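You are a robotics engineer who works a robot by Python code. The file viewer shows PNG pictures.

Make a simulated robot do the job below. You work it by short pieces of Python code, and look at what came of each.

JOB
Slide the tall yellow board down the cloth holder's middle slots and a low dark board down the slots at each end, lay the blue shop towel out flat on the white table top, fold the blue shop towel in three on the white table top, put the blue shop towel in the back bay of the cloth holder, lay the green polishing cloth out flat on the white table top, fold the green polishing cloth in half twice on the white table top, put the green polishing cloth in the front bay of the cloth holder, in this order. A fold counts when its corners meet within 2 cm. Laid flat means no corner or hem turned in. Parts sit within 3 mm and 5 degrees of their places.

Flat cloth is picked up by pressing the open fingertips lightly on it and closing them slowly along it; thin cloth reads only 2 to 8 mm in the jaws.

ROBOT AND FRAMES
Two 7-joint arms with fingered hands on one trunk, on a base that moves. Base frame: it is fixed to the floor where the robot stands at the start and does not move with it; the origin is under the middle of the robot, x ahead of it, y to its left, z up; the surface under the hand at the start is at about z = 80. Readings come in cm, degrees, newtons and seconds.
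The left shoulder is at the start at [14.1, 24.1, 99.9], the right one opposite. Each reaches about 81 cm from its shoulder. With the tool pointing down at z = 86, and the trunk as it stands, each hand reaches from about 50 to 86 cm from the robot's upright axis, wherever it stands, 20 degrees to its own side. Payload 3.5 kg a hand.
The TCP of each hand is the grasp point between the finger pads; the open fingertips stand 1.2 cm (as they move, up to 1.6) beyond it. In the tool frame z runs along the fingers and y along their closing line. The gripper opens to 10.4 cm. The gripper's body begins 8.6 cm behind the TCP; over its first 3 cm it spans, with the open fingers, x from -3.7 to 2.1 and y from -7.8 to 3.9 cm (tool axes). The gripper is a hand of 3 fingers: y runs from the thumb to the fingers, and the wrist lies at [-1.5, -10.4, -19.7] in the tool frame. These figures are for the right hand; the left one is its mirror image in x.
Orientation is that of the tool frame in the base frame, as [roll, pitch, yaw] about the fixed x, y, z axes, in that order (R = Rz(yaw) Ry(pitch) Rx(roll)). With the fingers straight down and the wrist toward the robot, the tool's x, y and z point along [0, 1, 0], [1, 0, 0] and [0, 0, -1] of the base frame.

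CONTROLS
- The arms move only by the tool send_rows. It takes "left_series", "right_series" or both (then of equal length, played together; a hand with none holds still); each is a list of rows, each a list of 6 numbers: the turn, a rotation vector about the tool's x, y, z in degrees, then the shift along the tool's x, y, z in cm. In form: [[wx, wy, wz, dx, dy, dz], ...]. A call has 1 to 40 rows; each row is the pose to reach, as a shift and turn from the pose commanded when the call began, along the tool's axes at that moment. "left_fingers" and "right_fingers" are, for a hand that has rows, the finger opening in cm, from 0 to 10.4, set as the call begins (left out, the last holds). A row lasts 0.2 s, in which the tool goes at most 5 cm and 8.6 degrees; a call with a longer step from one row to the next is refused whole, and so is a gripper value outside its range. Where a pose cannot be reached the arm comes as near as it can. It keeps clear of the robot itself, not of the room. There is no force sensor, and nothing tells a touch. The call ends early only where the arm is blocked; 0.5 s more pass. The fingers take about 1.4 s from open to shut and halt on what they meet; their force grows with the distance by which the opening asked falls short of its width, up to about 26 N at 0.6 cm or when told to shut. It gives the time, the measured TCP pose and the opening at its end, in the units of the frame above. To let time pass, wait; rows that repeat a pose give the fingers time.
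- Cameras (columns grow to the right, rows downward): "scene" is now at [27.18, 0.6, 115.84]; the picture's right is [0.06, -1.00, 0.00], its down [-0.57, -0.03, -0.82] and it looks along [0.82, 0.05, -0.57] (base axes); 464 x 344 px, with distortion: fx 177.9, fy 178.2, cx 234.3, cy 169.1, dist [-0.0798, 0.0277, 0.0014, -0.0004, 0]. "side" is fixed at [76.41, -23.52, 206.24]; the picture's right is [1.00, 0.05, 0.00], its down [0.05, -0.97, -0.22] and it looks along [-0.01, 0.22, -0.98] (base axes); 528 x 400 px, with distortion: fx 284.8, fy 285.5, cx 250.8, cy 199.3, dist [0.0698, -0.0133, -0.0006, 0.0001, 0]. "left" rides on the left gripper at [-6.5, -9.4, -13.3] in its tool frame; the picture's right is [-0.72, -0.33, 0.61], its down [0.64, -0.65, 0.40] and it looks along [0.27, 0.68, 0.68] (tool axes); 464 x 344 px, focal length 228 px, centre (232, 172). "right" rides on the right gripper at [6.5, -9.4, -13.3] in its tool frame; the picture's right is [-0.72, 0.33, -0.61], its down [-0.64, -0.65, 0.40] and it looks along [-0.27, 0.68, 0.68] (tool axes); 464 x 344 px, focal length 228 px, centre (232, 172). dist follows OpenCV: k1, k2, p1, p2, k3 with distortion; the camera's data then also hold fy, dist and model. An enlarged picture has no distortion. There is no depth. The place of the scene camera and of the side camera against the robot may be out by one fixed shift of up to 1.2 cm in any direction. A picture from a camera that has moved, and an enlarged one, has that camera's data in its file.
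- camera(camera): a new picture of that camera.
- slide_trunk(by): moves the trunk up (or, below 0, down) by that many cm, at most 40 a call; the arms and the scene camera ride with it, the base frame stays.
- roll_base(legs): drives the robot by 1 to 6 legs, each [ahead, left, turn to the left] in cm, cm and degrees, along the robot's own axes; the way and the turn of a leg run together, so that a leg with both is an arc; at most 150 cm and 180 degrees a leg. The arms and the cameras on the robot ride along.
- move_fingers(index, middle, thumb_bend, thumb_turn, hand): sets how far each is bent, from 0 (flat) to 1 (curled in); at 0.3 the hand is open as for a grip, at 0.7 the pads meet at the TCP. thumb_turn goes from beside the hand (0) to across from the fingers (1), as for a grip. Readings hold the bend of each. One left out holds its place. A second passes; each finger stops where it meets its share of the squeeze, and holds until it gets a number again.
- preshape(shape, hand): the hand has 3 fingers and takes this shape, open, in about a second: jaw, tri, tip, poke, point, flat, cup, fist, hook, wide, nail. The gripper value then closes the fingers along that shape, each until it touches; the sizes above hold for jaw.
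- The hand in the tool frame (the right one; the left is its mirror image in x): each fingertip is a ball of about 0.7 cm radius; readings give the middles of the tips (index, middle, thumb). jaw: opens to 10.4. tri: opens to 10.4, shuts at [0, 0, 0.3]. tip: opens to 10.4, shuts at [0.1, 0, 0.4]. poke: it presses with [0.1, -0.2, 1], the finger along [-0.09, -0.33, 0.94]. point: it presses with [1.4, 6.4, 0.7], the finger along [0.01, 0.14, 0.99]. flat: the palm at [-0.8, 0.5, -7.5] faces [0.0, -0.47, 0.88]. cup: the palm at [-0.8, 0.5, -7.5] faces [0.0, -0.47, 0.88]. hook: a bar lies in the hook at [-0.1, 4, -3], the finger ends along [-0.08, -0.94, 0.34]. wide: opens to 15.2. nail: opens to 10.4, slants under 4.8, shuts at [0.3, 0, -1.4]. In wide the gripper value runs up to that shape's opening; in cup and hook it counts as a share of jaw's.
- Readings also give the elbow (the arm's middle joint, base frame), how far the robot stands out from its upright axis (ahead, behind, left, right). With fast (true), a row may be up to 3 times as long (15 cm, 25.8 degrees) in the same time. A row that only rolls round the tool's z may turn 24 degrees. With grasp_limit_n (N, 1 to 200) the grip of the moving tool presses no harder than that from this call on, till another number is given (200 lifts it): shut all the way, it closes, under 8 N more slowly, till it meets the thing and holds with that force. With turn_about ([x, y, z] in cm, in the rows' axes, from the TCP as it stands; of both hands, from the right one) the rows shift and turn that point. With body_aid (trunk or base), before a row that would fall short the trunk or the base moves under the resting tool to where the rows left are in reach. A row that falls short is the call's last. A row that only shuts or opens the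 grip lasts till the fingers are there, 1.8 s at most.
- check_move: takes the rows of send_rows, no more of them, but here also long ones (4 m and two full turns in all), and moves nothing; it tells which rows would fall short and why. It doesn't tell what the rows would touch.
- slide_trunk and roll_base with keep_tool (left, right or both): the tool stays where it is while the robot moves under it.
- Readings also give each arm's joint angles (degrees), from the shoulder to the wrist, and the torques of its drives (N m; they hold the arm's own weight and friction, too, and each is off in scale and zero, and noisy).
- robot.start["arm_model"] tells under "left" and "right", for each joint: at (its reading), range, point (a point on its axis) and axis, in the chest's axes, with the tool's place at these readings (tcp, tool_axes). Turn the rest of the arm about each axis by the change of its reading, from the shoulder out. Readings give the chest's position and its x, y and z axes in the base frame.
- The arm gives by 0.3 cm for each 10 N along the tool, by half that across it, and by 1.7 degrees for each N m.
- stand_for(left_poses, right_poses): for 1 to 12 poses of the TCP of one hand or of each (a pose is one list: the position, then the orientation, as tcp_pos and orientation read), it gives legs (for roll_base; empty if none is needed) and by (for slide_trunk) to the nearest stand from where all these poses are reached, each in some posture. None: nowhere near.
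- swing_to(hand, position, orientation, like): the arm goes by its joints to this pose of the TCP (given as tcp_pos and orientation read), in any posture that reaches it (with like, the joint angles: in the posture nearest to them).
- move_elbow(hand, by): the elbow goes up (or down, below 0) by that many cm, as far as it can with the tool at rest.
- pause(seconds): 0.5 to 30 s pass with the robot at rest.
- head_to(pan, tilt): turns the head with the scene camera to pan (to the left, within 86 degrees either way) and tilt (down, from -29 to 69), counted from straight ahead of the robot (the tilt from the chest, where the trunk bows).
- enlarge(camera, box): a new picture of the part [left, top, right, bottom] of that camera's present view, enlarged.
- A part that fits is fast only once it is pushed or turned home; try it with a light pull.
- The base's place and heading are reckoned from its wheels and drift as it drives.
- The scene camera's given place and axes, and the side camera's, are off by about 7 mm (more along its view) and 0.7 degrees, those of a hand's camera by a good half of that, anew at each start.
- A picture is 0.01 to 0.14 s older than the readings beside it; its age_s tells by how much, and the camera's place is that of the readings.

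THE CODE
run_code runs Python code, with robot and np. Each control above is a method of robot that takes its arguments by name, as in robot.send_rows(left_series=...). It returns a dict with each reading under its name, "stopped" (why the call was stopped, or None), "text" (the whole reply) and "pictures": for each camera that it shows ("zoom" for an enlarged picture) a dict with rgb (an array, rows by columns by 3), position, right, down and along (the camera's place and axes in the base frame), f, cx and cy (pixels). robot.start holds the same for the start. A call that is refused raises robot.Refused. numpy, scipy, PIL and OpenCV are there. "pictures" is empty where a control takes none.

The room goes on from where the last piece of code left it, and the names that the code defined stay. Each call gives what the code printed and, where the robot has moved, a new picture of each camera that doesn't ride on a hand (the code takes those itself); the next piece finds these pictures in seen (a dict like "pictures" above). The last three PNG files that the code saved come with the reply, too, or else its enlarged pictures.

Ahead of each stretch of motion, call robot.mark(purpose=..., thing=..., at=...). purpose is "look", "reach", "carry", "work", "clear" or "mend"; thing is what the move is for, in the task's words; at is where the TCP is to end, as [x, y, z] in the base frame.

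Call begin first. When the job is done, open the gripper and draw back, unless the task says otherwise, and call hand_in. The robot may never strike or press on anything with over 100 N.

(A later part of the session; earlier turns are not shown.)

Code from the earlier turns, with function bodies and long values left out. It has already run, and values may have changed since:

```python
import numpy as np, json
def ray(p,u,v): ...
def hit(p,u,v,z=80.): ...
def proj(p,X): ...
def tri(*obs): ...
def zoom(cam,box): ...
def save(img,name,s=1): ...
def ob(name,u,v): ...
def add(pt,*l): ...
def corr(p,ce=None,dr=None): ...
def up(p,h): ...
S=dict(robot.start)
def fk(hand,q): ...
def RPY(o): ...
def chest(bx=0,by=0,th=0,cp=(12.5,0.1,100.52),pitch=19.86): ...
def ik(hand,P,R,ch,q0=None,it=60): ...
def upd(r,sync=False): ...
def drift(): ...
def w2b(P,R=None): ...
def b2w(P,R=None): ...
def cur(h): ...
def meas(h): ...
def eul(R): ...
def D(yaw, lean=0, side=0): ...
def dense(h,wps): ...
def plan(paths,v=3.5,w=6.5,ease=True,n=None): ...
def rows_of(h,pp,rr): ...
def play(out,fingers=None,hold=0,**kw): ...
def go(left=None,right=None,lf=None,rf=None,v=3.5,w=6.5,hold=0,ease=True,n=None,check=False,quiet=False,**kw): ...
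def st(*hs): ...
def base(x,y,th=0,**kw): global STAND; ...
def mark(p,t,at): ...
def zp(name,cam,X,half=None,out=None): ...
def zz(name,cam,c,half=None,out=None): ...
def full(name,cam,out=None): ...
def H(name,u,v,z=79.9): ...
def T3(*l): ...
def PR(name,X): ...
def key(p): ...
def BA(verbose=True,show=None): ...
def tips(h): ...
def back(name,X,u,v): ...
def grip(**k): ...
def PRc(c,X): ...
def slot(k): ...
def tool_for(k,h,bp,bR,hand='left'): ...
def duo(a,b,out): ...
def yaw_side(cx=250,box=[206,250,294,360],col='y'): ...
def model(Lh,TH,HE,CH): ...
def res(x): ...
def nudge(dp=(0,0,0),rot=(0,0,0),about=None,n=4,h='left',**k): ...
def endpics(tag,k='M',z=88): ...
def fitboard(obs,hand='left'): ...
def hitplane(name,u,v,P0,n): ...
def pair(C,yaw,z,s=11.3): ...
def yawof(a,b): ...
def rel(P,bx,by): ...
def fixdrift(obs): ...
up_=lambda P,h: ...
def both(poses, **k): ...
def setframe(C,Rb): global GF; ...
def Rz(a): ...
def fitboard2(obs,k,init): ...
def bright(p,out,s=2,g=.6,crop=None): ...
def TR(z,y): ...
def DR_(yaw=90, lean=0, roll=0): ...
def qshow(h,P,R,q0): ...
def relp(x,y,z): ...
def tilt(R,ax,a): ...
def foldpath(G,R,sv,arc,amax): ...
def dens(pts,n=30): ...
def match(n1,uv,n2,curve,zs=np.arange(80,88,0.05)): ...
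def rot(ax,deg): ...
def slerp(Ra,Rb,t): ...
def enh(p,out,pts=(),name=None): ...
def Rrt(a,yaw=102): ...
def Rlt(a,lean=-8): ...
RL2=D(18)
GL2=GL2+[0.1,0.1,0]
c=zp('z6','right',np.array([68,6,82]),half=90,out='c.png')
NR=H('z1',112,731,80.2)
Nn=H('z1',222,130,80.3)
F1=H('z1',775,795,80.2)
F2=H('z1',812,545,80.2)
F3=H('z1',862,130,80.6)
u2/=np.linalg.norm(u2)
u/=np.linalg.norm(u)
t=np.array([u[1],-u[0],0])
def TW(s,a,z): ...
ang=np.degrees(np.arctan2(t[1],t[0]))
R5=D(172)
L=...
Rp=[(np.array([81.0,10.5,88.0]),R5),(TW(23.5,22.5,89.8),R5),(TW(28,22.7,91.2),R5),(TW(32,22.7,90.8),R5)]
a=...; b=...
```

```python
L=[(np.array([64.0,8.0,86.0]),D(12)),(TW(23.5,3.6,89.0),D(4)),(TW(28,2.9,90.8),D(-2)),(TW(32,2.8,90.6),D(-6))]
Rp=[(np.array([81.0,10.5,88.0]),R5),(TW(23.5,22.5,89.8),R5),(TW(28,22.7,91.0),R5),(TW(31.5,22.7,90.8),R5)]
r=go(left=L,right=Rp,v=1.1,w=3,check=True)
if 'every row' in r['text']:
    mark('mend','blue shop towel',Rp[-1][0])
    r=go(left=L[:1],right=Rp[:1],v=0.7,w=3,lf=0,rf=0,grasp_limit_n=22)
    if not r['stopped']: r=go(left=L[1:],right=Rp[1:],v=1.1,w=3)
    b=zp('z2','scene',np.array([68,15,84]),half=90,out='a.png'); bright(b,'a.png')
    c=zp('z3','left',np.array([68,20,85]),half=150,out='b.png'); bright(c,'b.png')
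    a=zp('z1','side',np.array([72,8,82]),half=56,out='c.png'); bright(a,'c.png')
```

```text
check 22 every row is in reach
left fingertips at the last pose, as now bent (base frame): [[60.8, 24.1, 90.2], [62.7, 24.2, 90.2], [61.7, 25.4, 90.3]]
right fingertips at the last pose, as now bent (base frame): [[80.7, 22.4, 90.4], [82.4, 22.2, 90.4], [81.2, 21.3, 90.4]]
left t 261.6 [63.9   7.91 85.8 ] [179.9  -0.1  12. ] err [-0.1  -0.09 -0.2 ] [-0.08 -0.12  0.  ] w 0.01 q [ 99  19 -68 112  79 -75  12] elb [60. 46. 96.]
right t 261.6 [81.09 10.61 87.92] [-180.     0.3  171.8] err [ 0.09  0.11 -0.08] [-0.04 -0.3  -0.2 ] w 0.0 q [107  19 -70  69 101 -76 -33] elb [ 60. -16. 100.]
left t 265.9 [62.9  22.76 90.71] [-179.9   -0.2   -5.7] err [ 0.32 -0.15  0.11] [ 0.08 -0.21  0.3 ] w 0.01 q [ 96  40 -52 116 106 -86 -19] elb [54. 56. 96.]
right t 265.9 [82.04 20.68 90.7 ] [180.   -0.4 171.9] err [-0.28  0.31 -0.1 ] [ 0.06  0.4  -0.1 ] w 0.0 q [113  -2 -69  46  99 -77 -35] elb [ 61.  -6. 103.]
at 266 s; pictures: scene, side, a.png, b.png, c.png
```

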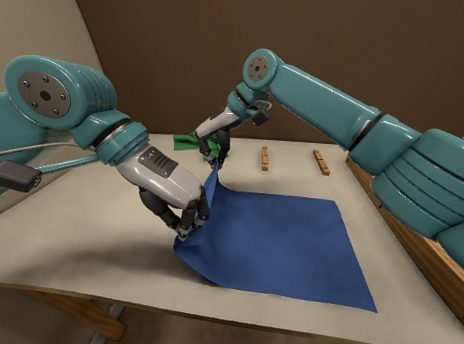

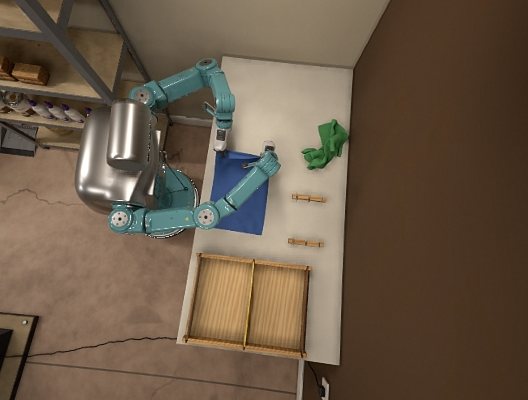

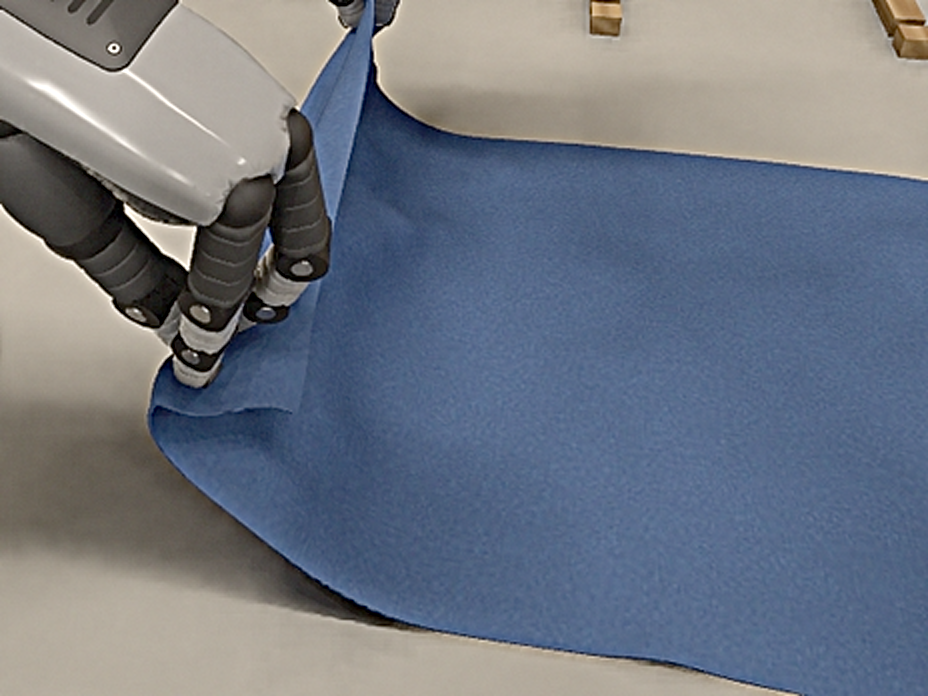

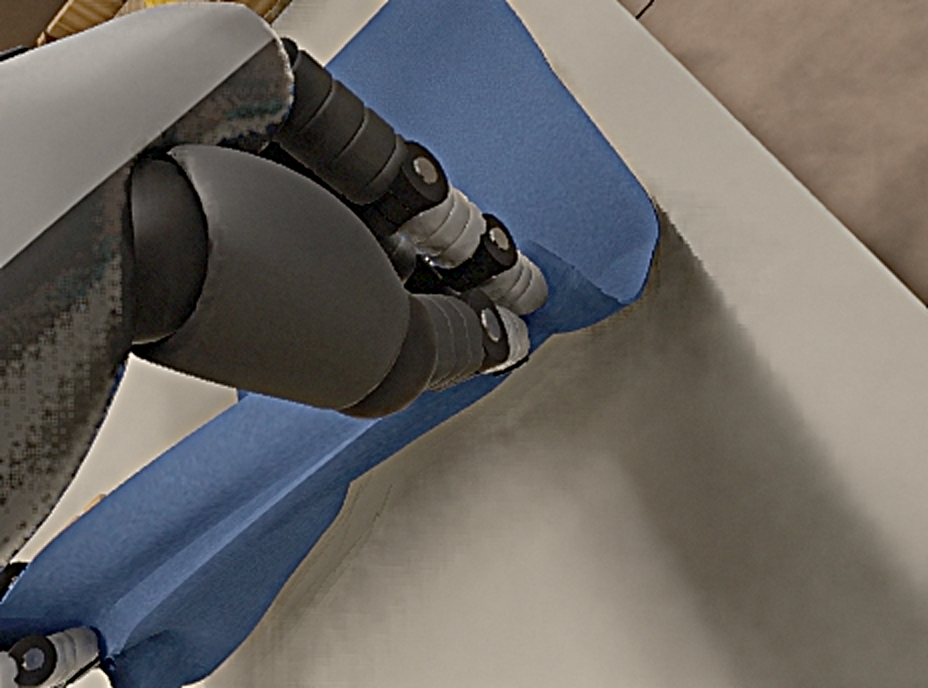

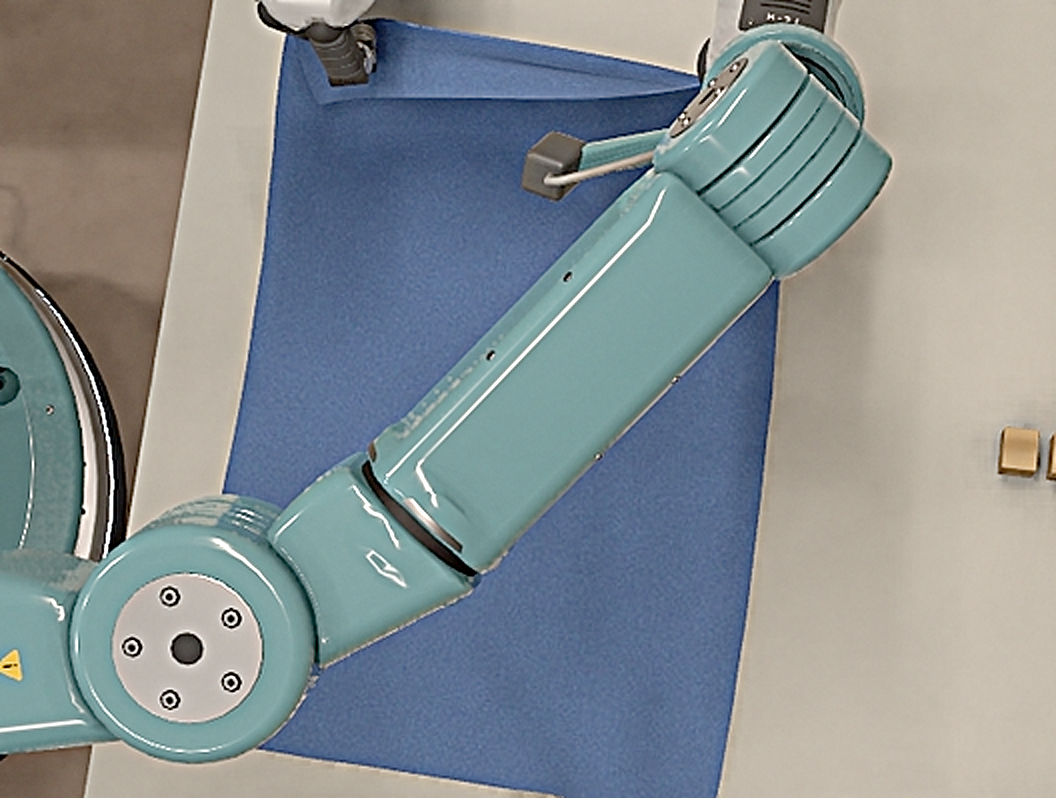

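```python
NR=H('z1',240,747,80.2) if False else NR
print('edge pts',[H('z1',*uv,80.2).round(2) for uv in [(222,495),(250,350),(775,400),(720,795),(260,750),(610,797)]])
def Rr_(a): return rot(t,a)@D(173)
arc2=[(30.5,89.3),(26.5,88.4),(22.8,86.2),(20.0,83.8)]
L=[(TW(s,2.6,z),D(-6-2*i)) for i,(s,z) in enumerate(arc2)]
Rp=[(TW(s+0.3,22.7,z+0.1),Rr_(4*(i+1))) for i,(s,z) in enumerate(arc2)]
r=go(left=L,right=Rp,v=1.1,w=3,check=True)
if 'every row' in r['text']:
    mark('work','blue shop towel',Rp[-1][0])
    r=go(left=L,right=Rp,v=1.1,w=3)
    b=zp('z2','scene',np.array([68,8,82]),half=100,out='a.png'); bright(b,'a.png')
    c=zp('z3','right',np.array([78,9,82]),half=150,out='b.png'); bright(c,'b.png')
    a=zp('z1','side',np.array([72,5,82]),half=56,out='c.png'); bright(a,'c.png')
```

```text
edge pts [array([57.72,  2.87, 80.2 ]), array([58.5 , 10.09, 80.2 ]), array([83.95,  8.85, 80.2 ]), array([ 82.05, -10.29,  80.2 ]), array([60.47, -9.23, 80.2 ]), array([ 76.93, -10.63,  80.2 ])]
check 16 every row is in reach
left fingertips at the last pose, as now bent (base frame): [[59.5, 12.6, 83.4], [61.5, 11.9, 83.3], [60.6, 13.0, 83.5]]
right fingertips at the last pose, as now bent (base frame): [[79.8, 11.3, 83.5], [81.5, 11.1, 83.5], [80.4, 10.3, 83.3]]
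left t 269.3 [61.44 11.13 83.91] [-179.9   -0.2  -11.8] err [0.3  0.14 0.11] [ 0.06 -0.22  0.2 ] w 0.01 q [ 93  23 -65 112  92 -77 -16] elb [58. 48. 93.]
right t 269.3 [80.83  9.3  83.96] [164.2  -0.9 173.3] err [-0.33  0.08  0.06] [-0.12  0.62  0.26] w 0.0 q [ 94  28 -63  76 107 -65 -44] elb [ 59. -21.  94.]
at 269 s; pictures: scene, side, a.png, b.png, c.png
```

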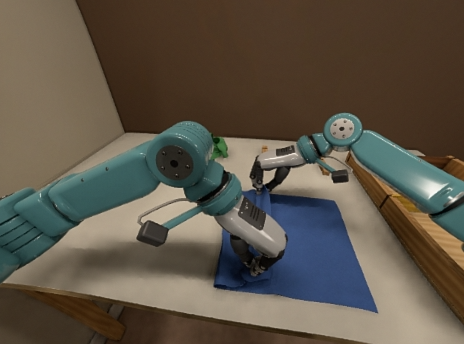

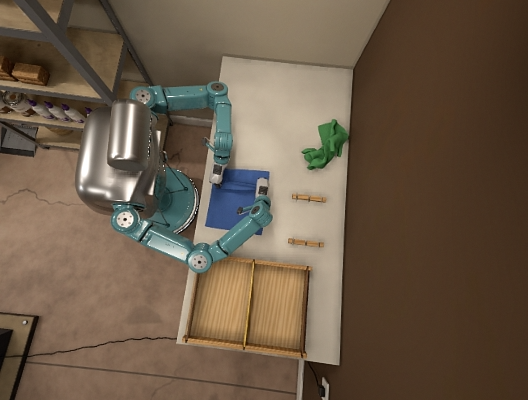

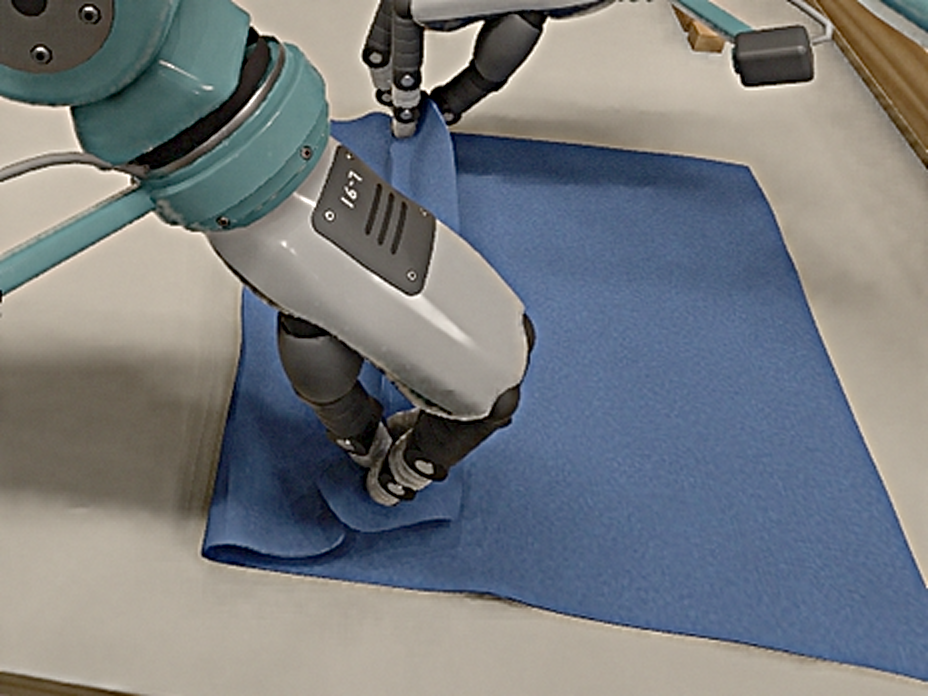

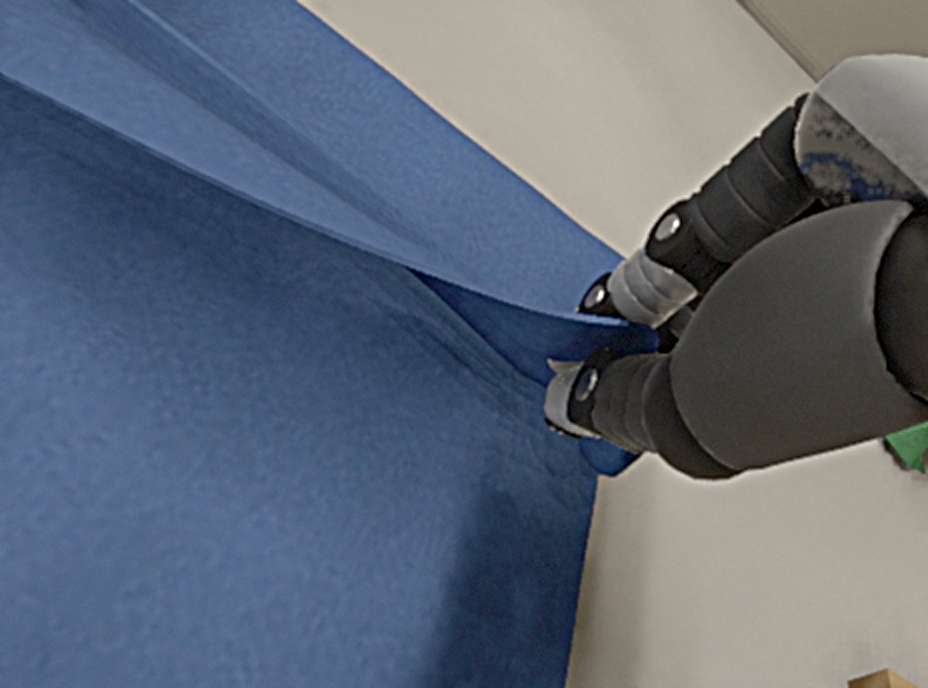

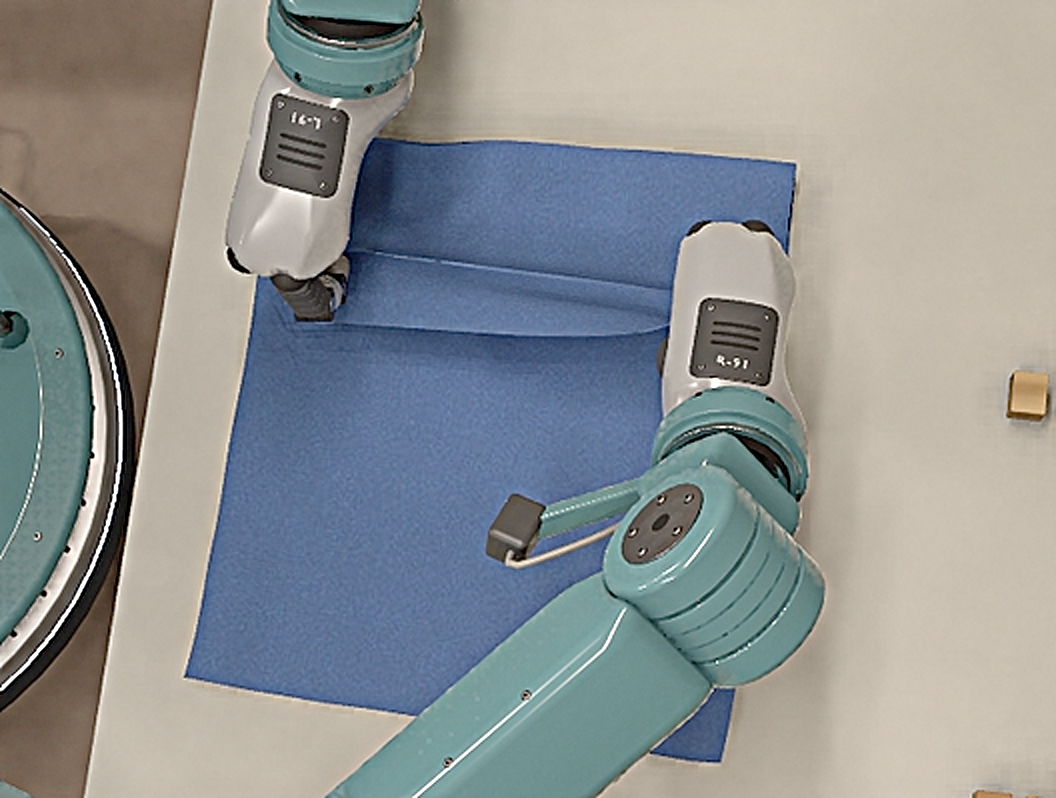

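```python
NR=H('z1',185,678,80.2); FR=H('z1',722,762,80.2); print(NR,FR,np.linalg.norm(FR-NR))
def sa(X): d=np.array(X)-NR; return np.round([d@u,d@t,X[2]],2)
print('FR',sa(FR))
for n,uv,z in [('crease',(375,138),81),('crease',(540,141),81),('crease far',(797,163),81.5),('hem mid',(480,335),84),('ridge',(480,265),83.5),('edge',(258,280),80.2),('edge',(790,250),80.2)]: print(n,sa(H('z1',*uv,z)))
print('near crease',sa(H('z2',203,552,80.6)),'NR scene',sa(H('z2',935,684,80.2)), 'FR scene',sa(H('z2',748,166,80.2)))
print('corner',sa(T3(('z1',287,322),('z2',450,520))[0]))
print(sa(cur('left')[0]),sa(cur('right')[0]))
```

```text
[56.49 -8.68 80.2 ] [ 81.77 -11.38  80.2 ] 25.42511268804024
FR [-0.08 25.42 80.2 ]
crease [27.28  4.38 81.  ]
crease [28.35 12.35 81.  ]
crease far [28.97 24.87 81.5 ]
hem mid [17.52 11.3  84.  ]
ridge [21.01 10.7  83.5 ]
edge [19.55 -0.1  80.2 ]
edge [24.97 25.16 80.2 ]
near crease [27.14 -0.34 80.6 ] NR scene [ 1.07 -0.   80.2 ] FR scene [-0.08 25.41 80.2 ]
corner [17.64  1.94 81.25]
[20.05  2.61 83.8 ] [20.35 22.71 83.9 ]
at 269 s; pictures: none, as the robot has not moved
```

```python
aL=[(23,2.7,87.5),(27.5,2.8,90.2),(32.3,3.0,89.8),(35.7,3.3,87.6)]
aR=[(22.5,22.6,87),(26.5,22.6,89.3),(30,22.6,90.2),(32,22.5,89.8)]
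L=[(TW(*a),D(-8)) for a in aL]; Rp=[(TW(*a),Rr_(k)) for a,k in zip(aR,(12,6,2,0))]
r=go(left=L,right=Rp,v=1.3,w=3,check=True)
if 'every row' in r['text']:
    mark('mend','blue shop towel',L[-1][0])
    r=go(left=L,right=Rp,v=1.3,w=3)
    b=zp('z2','scene',np.array([66,14,82]),half=100,out='a.png'); bright(b,'a.png')
    a=zp('z1','side',np.array([72,8,82]),half=60,out='c.png'); bright(a,'c.png')
```

```text
check 18 every row is in reach
left fingertips at the last pose, as now bent (base frame): [[61.6, 28.1, 87.2], [63.6, 27.5, 87.1], [62.7, 28.5, 87.3]]
right fingertips at the last pose, as now bent (base frame): [[80.6, 22.9, 89.5], [82.3, 22.6, 89.4], [81.2, 21.8, 89.4]]
left t 273.5 [63.7  26.55 87.73] [179.8  -0.3  -8.1] err [0.26 0.06 0.13] [-0.24 -0.27 -0.1 ] w 0.01 q [ 91  47 -51 116 108 -85 -29] elb [52. 59. 95.]
right t 273.5 [81.94 21.05 89.62] [179.9  -0.3 173.2] err [-0.21  0.22 -0.18] [0.14 0.29 0.2 ] w 0.0 q [112  -2 -69  46  99 -76 -36] elb [ 61.  -5. 102.]
at 274 s; pictures: scene, side, a.png, c.png
```

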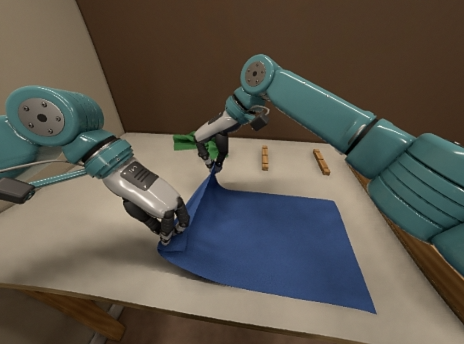

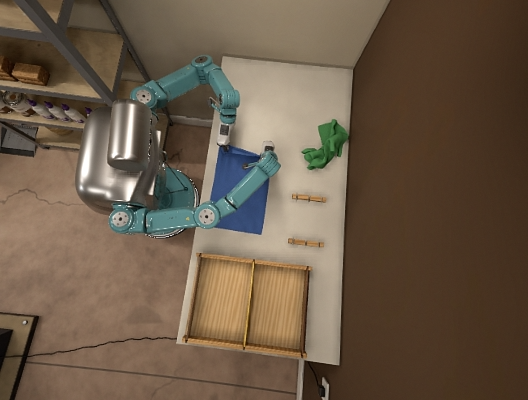

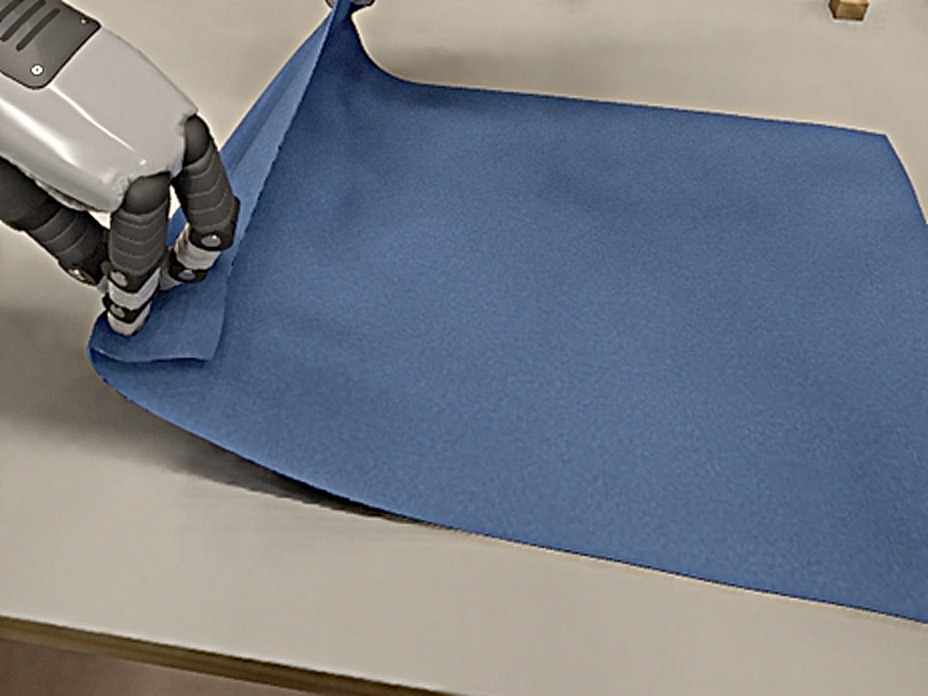

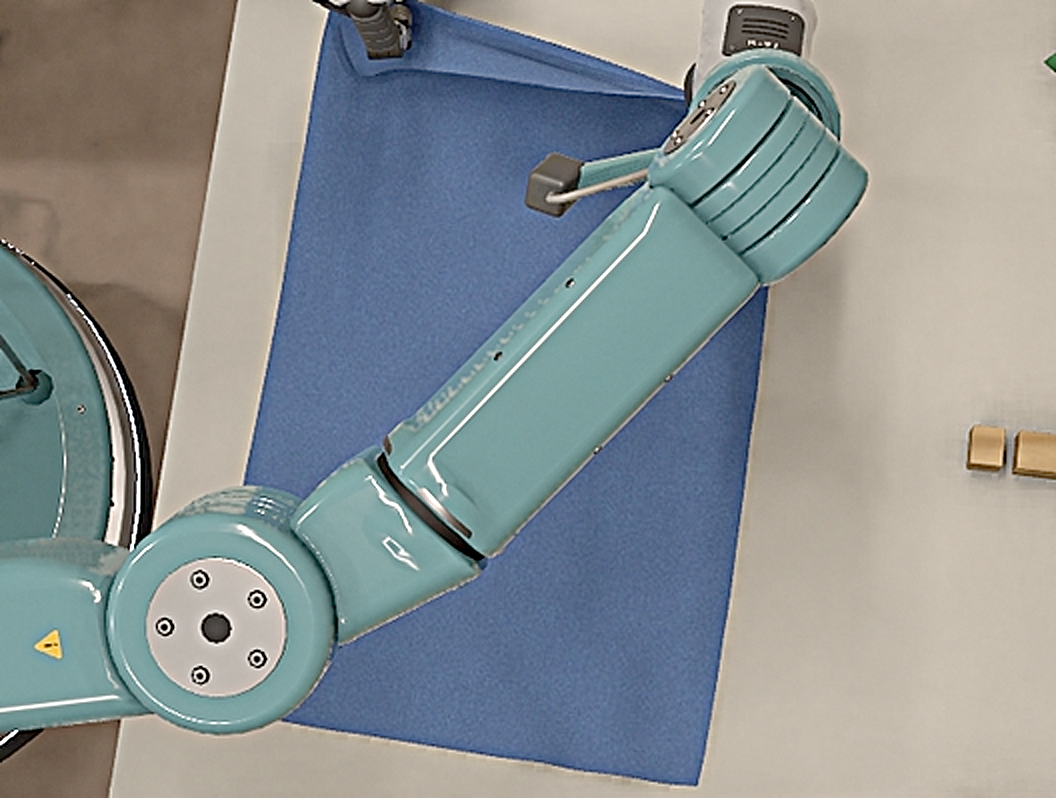

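```python
aL=[(35.8,3.3,84.3),(33,3.1,85.3),(28,2.9,86.0),(23.3,2.7,85.2),(19.9,2.6,83.6)]
aR=[(32.3,22.5,88.6),(30.5,22.6,89.0),(27,22.7,88.3),(23.2,22.7,86.2),(20.2,22.8,83.9)]
L=[(TW(*a),D(y)) for a,y in zip(aL,(-9,-9,-10,-11,-12))]; Rp=[(TW(*a),Rr_(k)) for a,k in zip(aR,(0,3,7,11,15))]
r=go(left=L,right=Rp,v=1.2,w=3,check=True)
if 'every row' in r['text']:
    mark('work','blue shop towel',L[-1][0])
    r=go(left=L,right=Rp,v=1.2,w=3)
    b=zp('z2','scene',np.array([68,8,82]),half=105,out='a.png'); bright(b,'a.png')
    c=zp('z3','left',np.array([66,12,82]),half=150,out='b.png'); bright(c,'b.png')
    a=zp('z1','side',np.array([72,5,82]),half=56,out='c.png'); bright(a,'c.png')
```

```text
check 20 every row is in reach
left fingertips at the last pose, as now bent (base frame): [[59.5, 12.4, 83.2], [61.5, 11.7, 83.1], [60.7, 12.8, 83.3]]
right fingertips at the last pose, as now bent (base frame): [[79.9, 11.2, 83.5], [81.6, 11.0, 83.5], [80.5, 10.1, 83.3]]
left t 277.8 [61.55 10.96 83.64] [180.   -0.4 -11.6] err [0.43 0.12 0.04] [-0.08 -0.39  0.4 ] w 0.01 q [ 92  22 -64 112  91 -78 -16] elb [58. 48. 93.]
right t 277.8 [80.93  9.17 83.88] [165.4  -0.7 173.4] err [-0.31  0.11 -0.02] [-0.35  0.46  0.37] w 0.0 q [ 95  27 -65  75 107 -65 -44] elb [ 59. -21.  94.]
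at 278 s; pictures: scene, side, a.png, b.png, c.png
```

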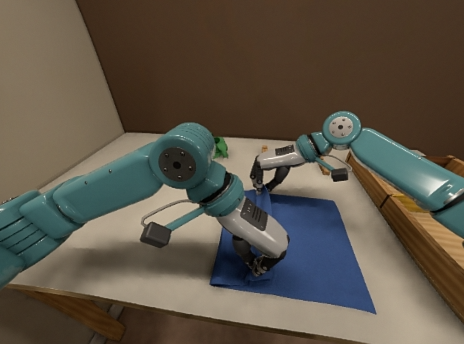

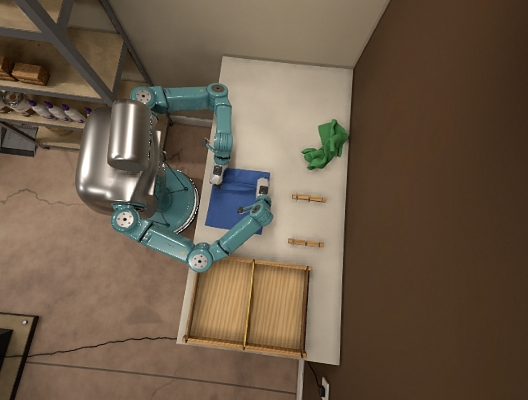

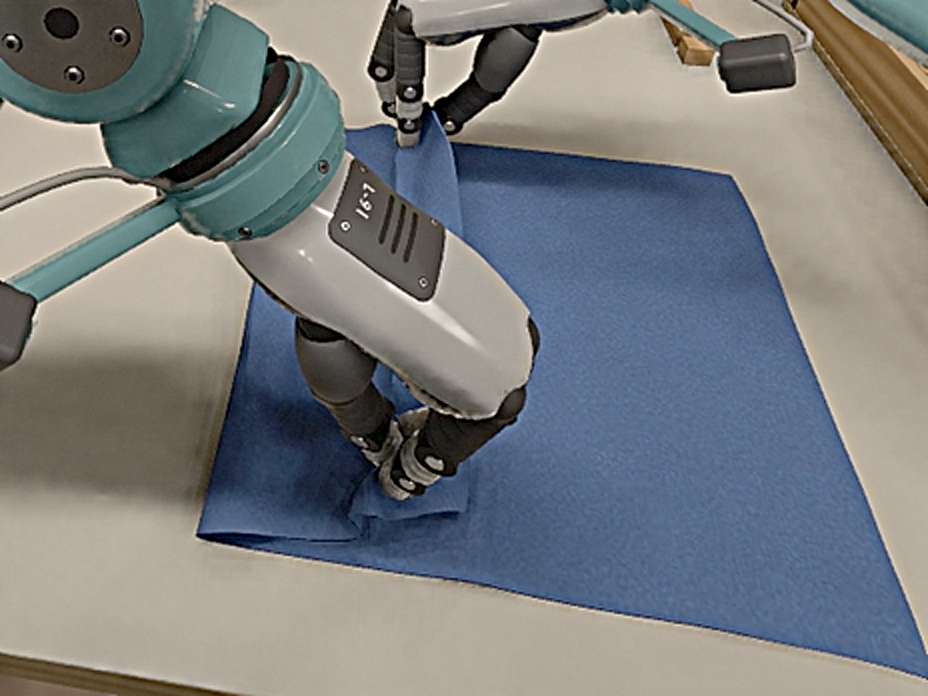

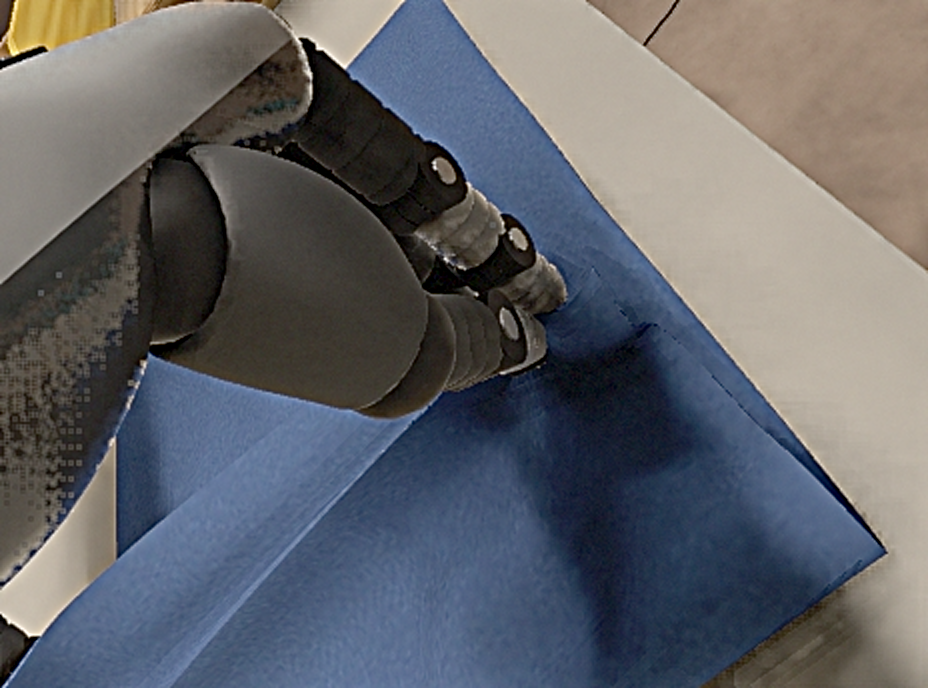

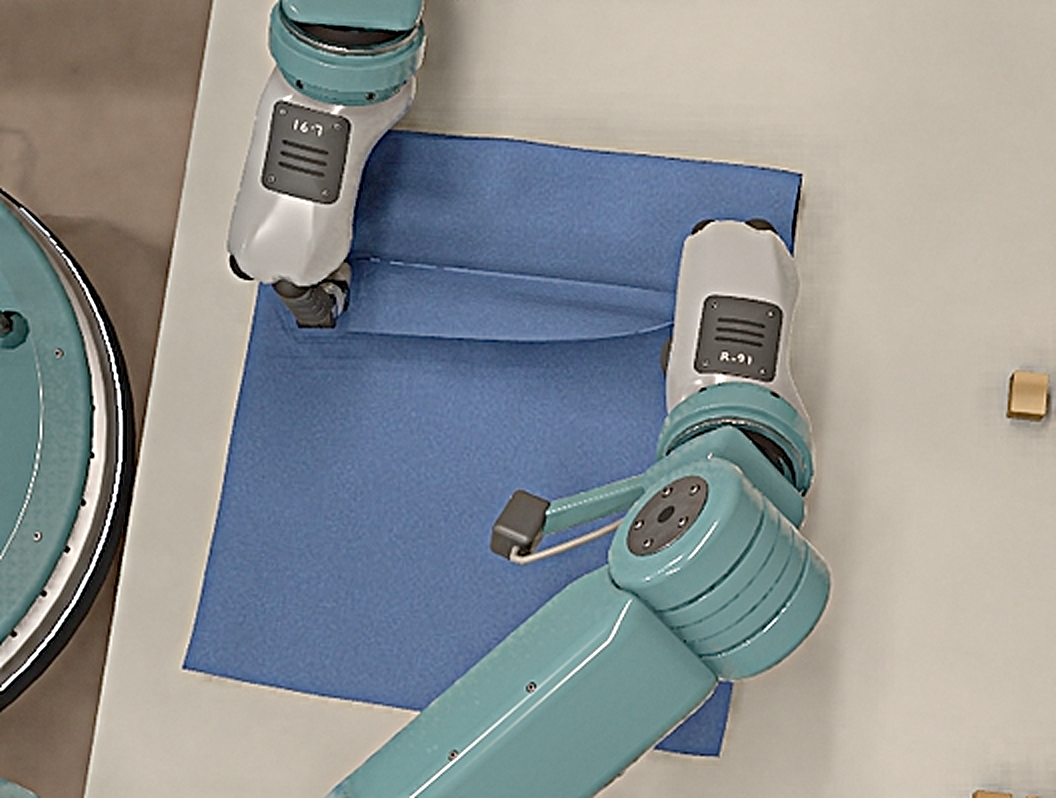

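```python
NR=H('z1',183,668,80.2); FR=H('z1',719,757,80.2); print(NR,FR,np.linalg.norm(FR-NR))
E1=H('z1',258,285,80.2); E2=H('z1',793,255,80.2)
u=(E1-NR)/np.linalg.norm(E1-NR)+(E2-FR)/np.linalg.norm(E2-FR); u[2]=0; u/=np.linalg.norm(u); t=np.array([u[1],-u[0],0]); print(u)
print('FR',sa(FR))
for n,uv,z in [('crease',(390,130),81),('crease',(520,140),81),('crease far',(802,174),81.5),('hem mid',(480,340),84),('ridge',(480,270),83.5)]: print(n,sa(H('z1',*uv,z)))
print('near crease',sa(H('z2',197,537,80.5)),sa(H('z3',887,550,80.5)),sa(T3(('z2',197,537),('z3',887,550))[0]),'NR scene',sa(H('z2',928,679,80.2)), 'FR scene',sa(H('z2',733,176,80.2)))
print('corner',sa(T3(('z1',297,328),('z2',462,512))[0]),sa(T3(('z3',592,265),('z2',462,512))[0]))
print(sa(cur('left')[0]),sa(cur('right')[0]))
```

```text
[56.35 -8.22 80.2 ] [ 81.62 -11.15  80.2 ] 25.435822270650746
[0.11 0.99 0.  ]
FR [-0.19 25.44 80.2 ]
crease [27.37  5.07 81.  ]
crease [27.86 11.41 81.  ]
crease far [28.13 25.22 81.5 ]
hem mid [16.89 11.44 84.  ]
ridge [20.38 10.82 83.5 ]
near crease [27.47 -0.18 80.5 ] [27.64  0.44 80.5 ] [27.6   0.45 79.35] NR scene [ 0.27 -0.05 80.2 ] FR scene [-0.23 25.4  80.2 ]
corner [16.89  2.4  80.88] [16.72  3.02 78.43]
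[19.47  2.68 83.6 ] [19.87 22.88 83.9 ]
at 278 s; pictures: none, as the robot has not moved
```

```python
b=zp('z4','scene',TW(22,1,81),half=42,out='a.png'); enh(b,'a.png')
c=zp('z5','left',TW(21,1,81),half=75,out='b.png'); enh(c,'b.png')
c=zp('z6','scene',TW(22,24,82.5),half=26,out='c.png'); bright(c,'c.png')
```

```text
at 278 s; pictures: a.png, b.png, c.png
```

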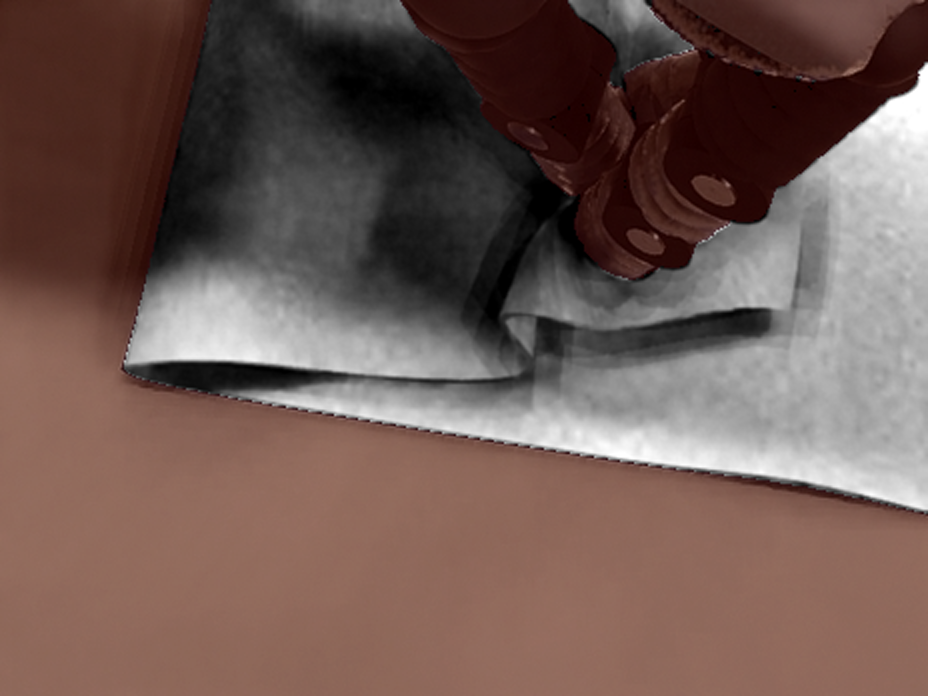

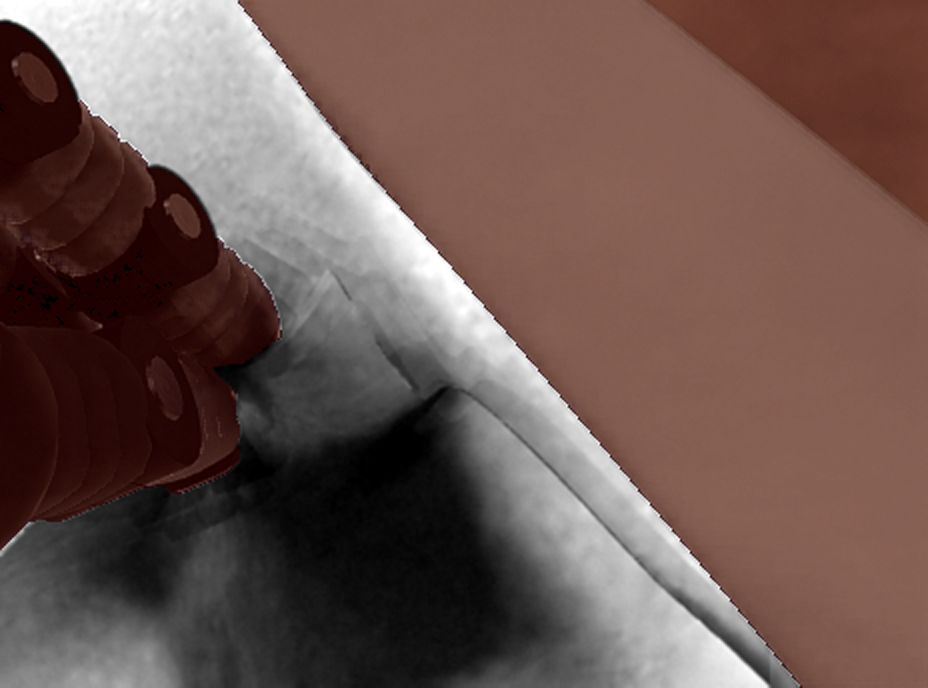

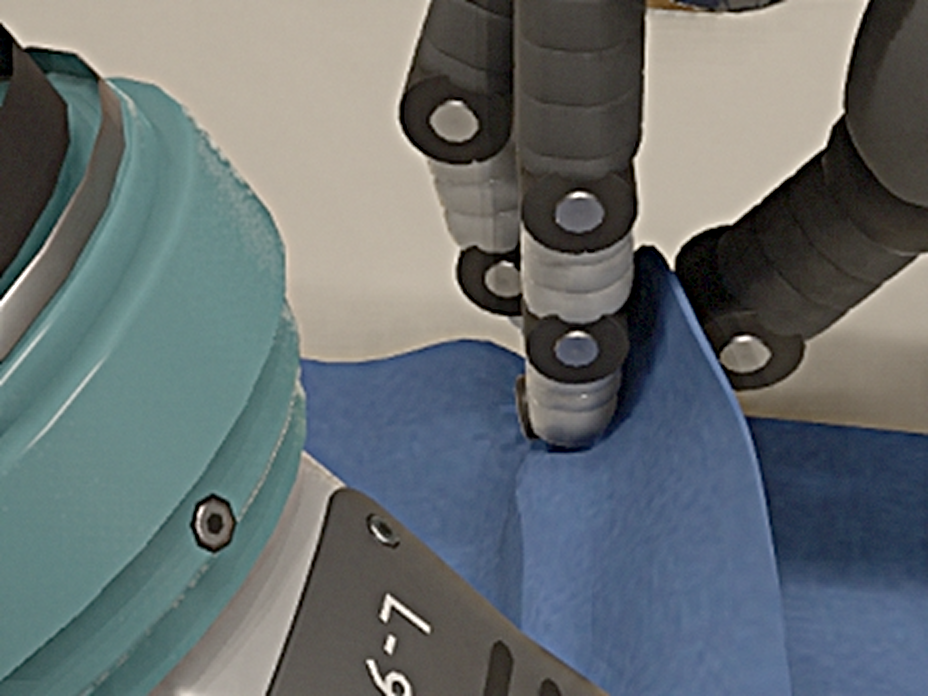

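```python
aL=[(23,2.6,86.8),(27.5,2.7,88.8),(32,2.9,87.6),(34.5,3.0,84.5),(31.5,2.7,85.2),(27.5,2.3,85.2),(24,2.0,84.3)]
aR=[(22.5,22.6,87),(26.5,22.5,89.3),(30,22.4,89.9),(32.3,22.3,88.4),(30,22.3,88.8),(26.8,22.3,88.0),(23.3,22.3,85.8)]
L=[(TW(*a),D(y)) for a,y in zip(aL,(-11,-10,-10,-10,-11,-12,-14))]; Rp=[(TW(*a),Rr_(k)) for a,k in zip(aR,(12,7,3,0,3,7,11))]
r=go(left=L,right=Rp,v=1.3,w=3,check=True)
if 'every row' in r['text']:
    mark('mend','blue shop towel',L[-1][0])
    r=go(left=L,right=Rp,v=1.3,w=3)
    b=zp('z2','scene',np.array([68,8,82]),half=110,out='a.png'); bright(b,'a.png')
    c=zp('z3','scene',TW(25,1,81),half=42,out='b.png'); enh(c,'b.png')
    a=zp('z1','side',np.array([72,5,82]),half=56,out='c.png'); bright(a,'c.png')
```

```text
check 28 every row is in reach
left fingertips at the last pose, as now bent (base frame): [[59.3, 17.0, 83.9], [61.2, 16.3, 83.8], [60.5, 17.4, 84.0]]
right fingertips at the last pose, as now bent (base frame): [[79.6, 14.6, 85.4], [81.3, 14.3, 85.4], [80.1, 13.6, 85.2]]
left t 283.8 [61.32 15.53 84.45] [179.9  -0.3 -13.4] err [0.38 0.1  0.15] [-0.17 -0.27  0.6 ] w 0.01 q [ 90  29 -60 115  96 -81 -21] elb [57. 51. 93.]
right t 283.8 [80.65 12.8  85.79] [169.3  -0.6 173.4] err [-0.39  0.26 -0.01] [-0.24  0.48  0.39] w 0.0 q [100  21 -67  72 104 -67 -38] elb [ 60. -18.  97.]
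at 284 s; pictures: scene, side, a.png, b.png, c.png
```

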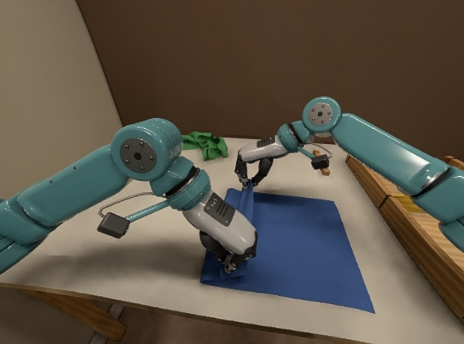

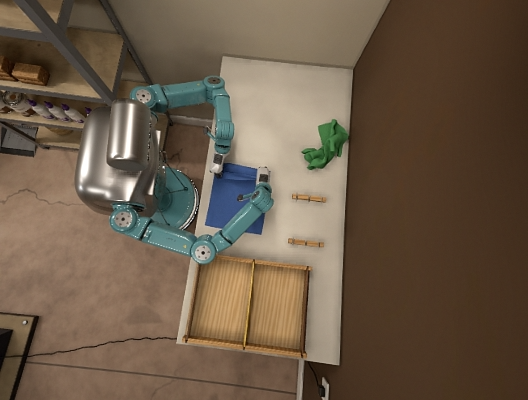

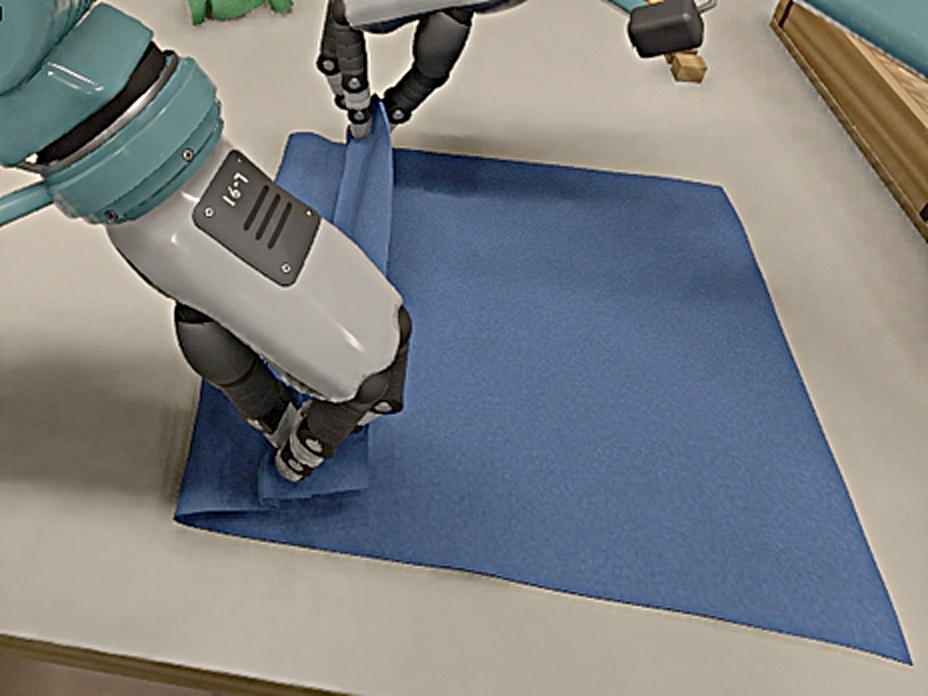

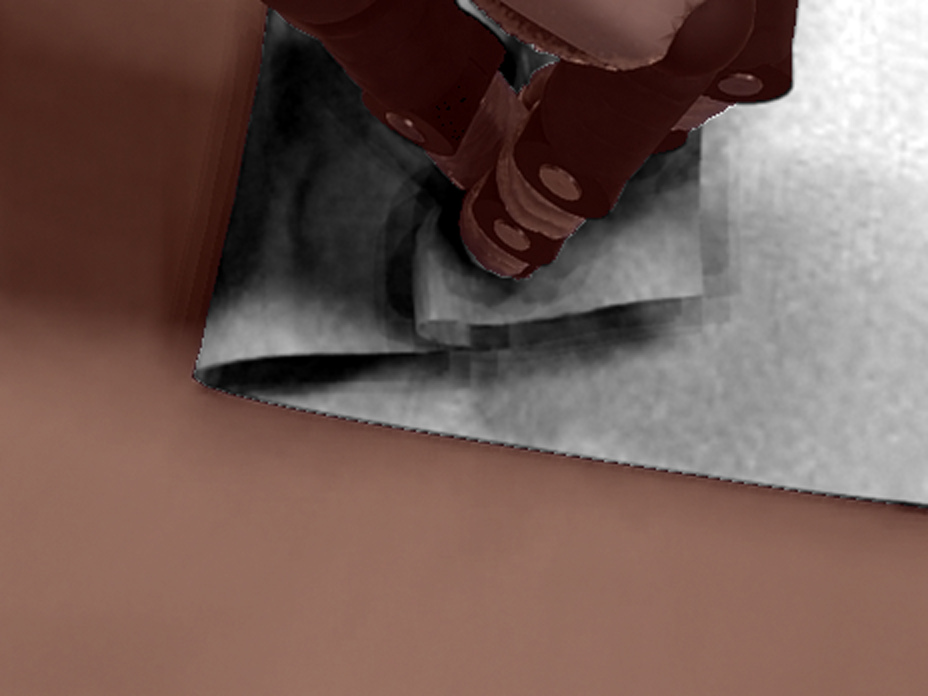

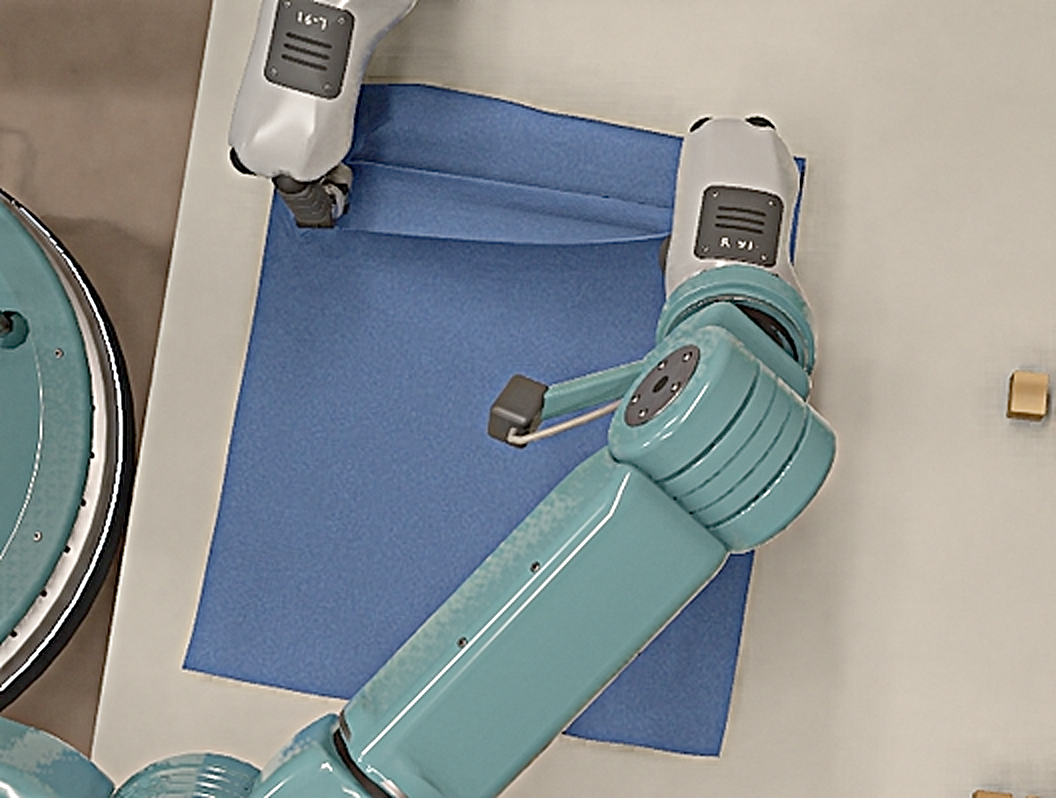

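```python
print(sa(H('z1',183,668,80.2)),sa(H('z1',719,757,80.2)))
for n,uv,z in [('crease',(362,86),81),('crease',(420,83),81),('crease',(560,112),81),('crease far',(806,159),81.5),('hem mid',(480,240),84),('ridge',(480,178),83.5)]: print(n,sa(H('z1',*uv,z)))
print('near crease',sa(H('z3',193,377,80.5)),'NR scene',sa(H('z2',912,664,80.2)), 'FR scene',sa(H('z2',722,187,80.2)),'far crease',sa(T3(('z1',806,159),('z2',290,136))[0]))
print('corner',sa(T3(('z1',300,228),('z3',703,296))[0]))
for uv,z in [((280,357),81),((460,349),80.6),((420,325),82.5),((560,318),82),((703,296),81.5)]: print(sa(H('z3',*uv,z)))
```

```text
[ 0.   0.  80.2] [-0.19 25.44 80.2 ]
crease [29.38  3.33 81.  ]
crease [29.98  6.1  81.  ]
crease [29.58 13.11 81.  ]
crease far [28.92 25.3  81.5 ]
hem mid [21.69 10.62 84.  ]
ridge [24.86 10.06 83.5 ]
near crease [29.34 -0.11 80.5 ] NR scene [ 0.06 -0.02 80.2 ] FR scene [-0.15 25.42 80.2 ] far crease [29.31 25.33 80.39]
corner [21.25  1.81 82.38]
[27.9   0.23 81.  ]
[25.04  1.01 80.6 ]
[25.52  0.49 82.5 ]
[23.37  1.18 82.  ]
[21.11  2.12 81.5 ]
at 284 s; pictures: none, as the robot has not moved
```

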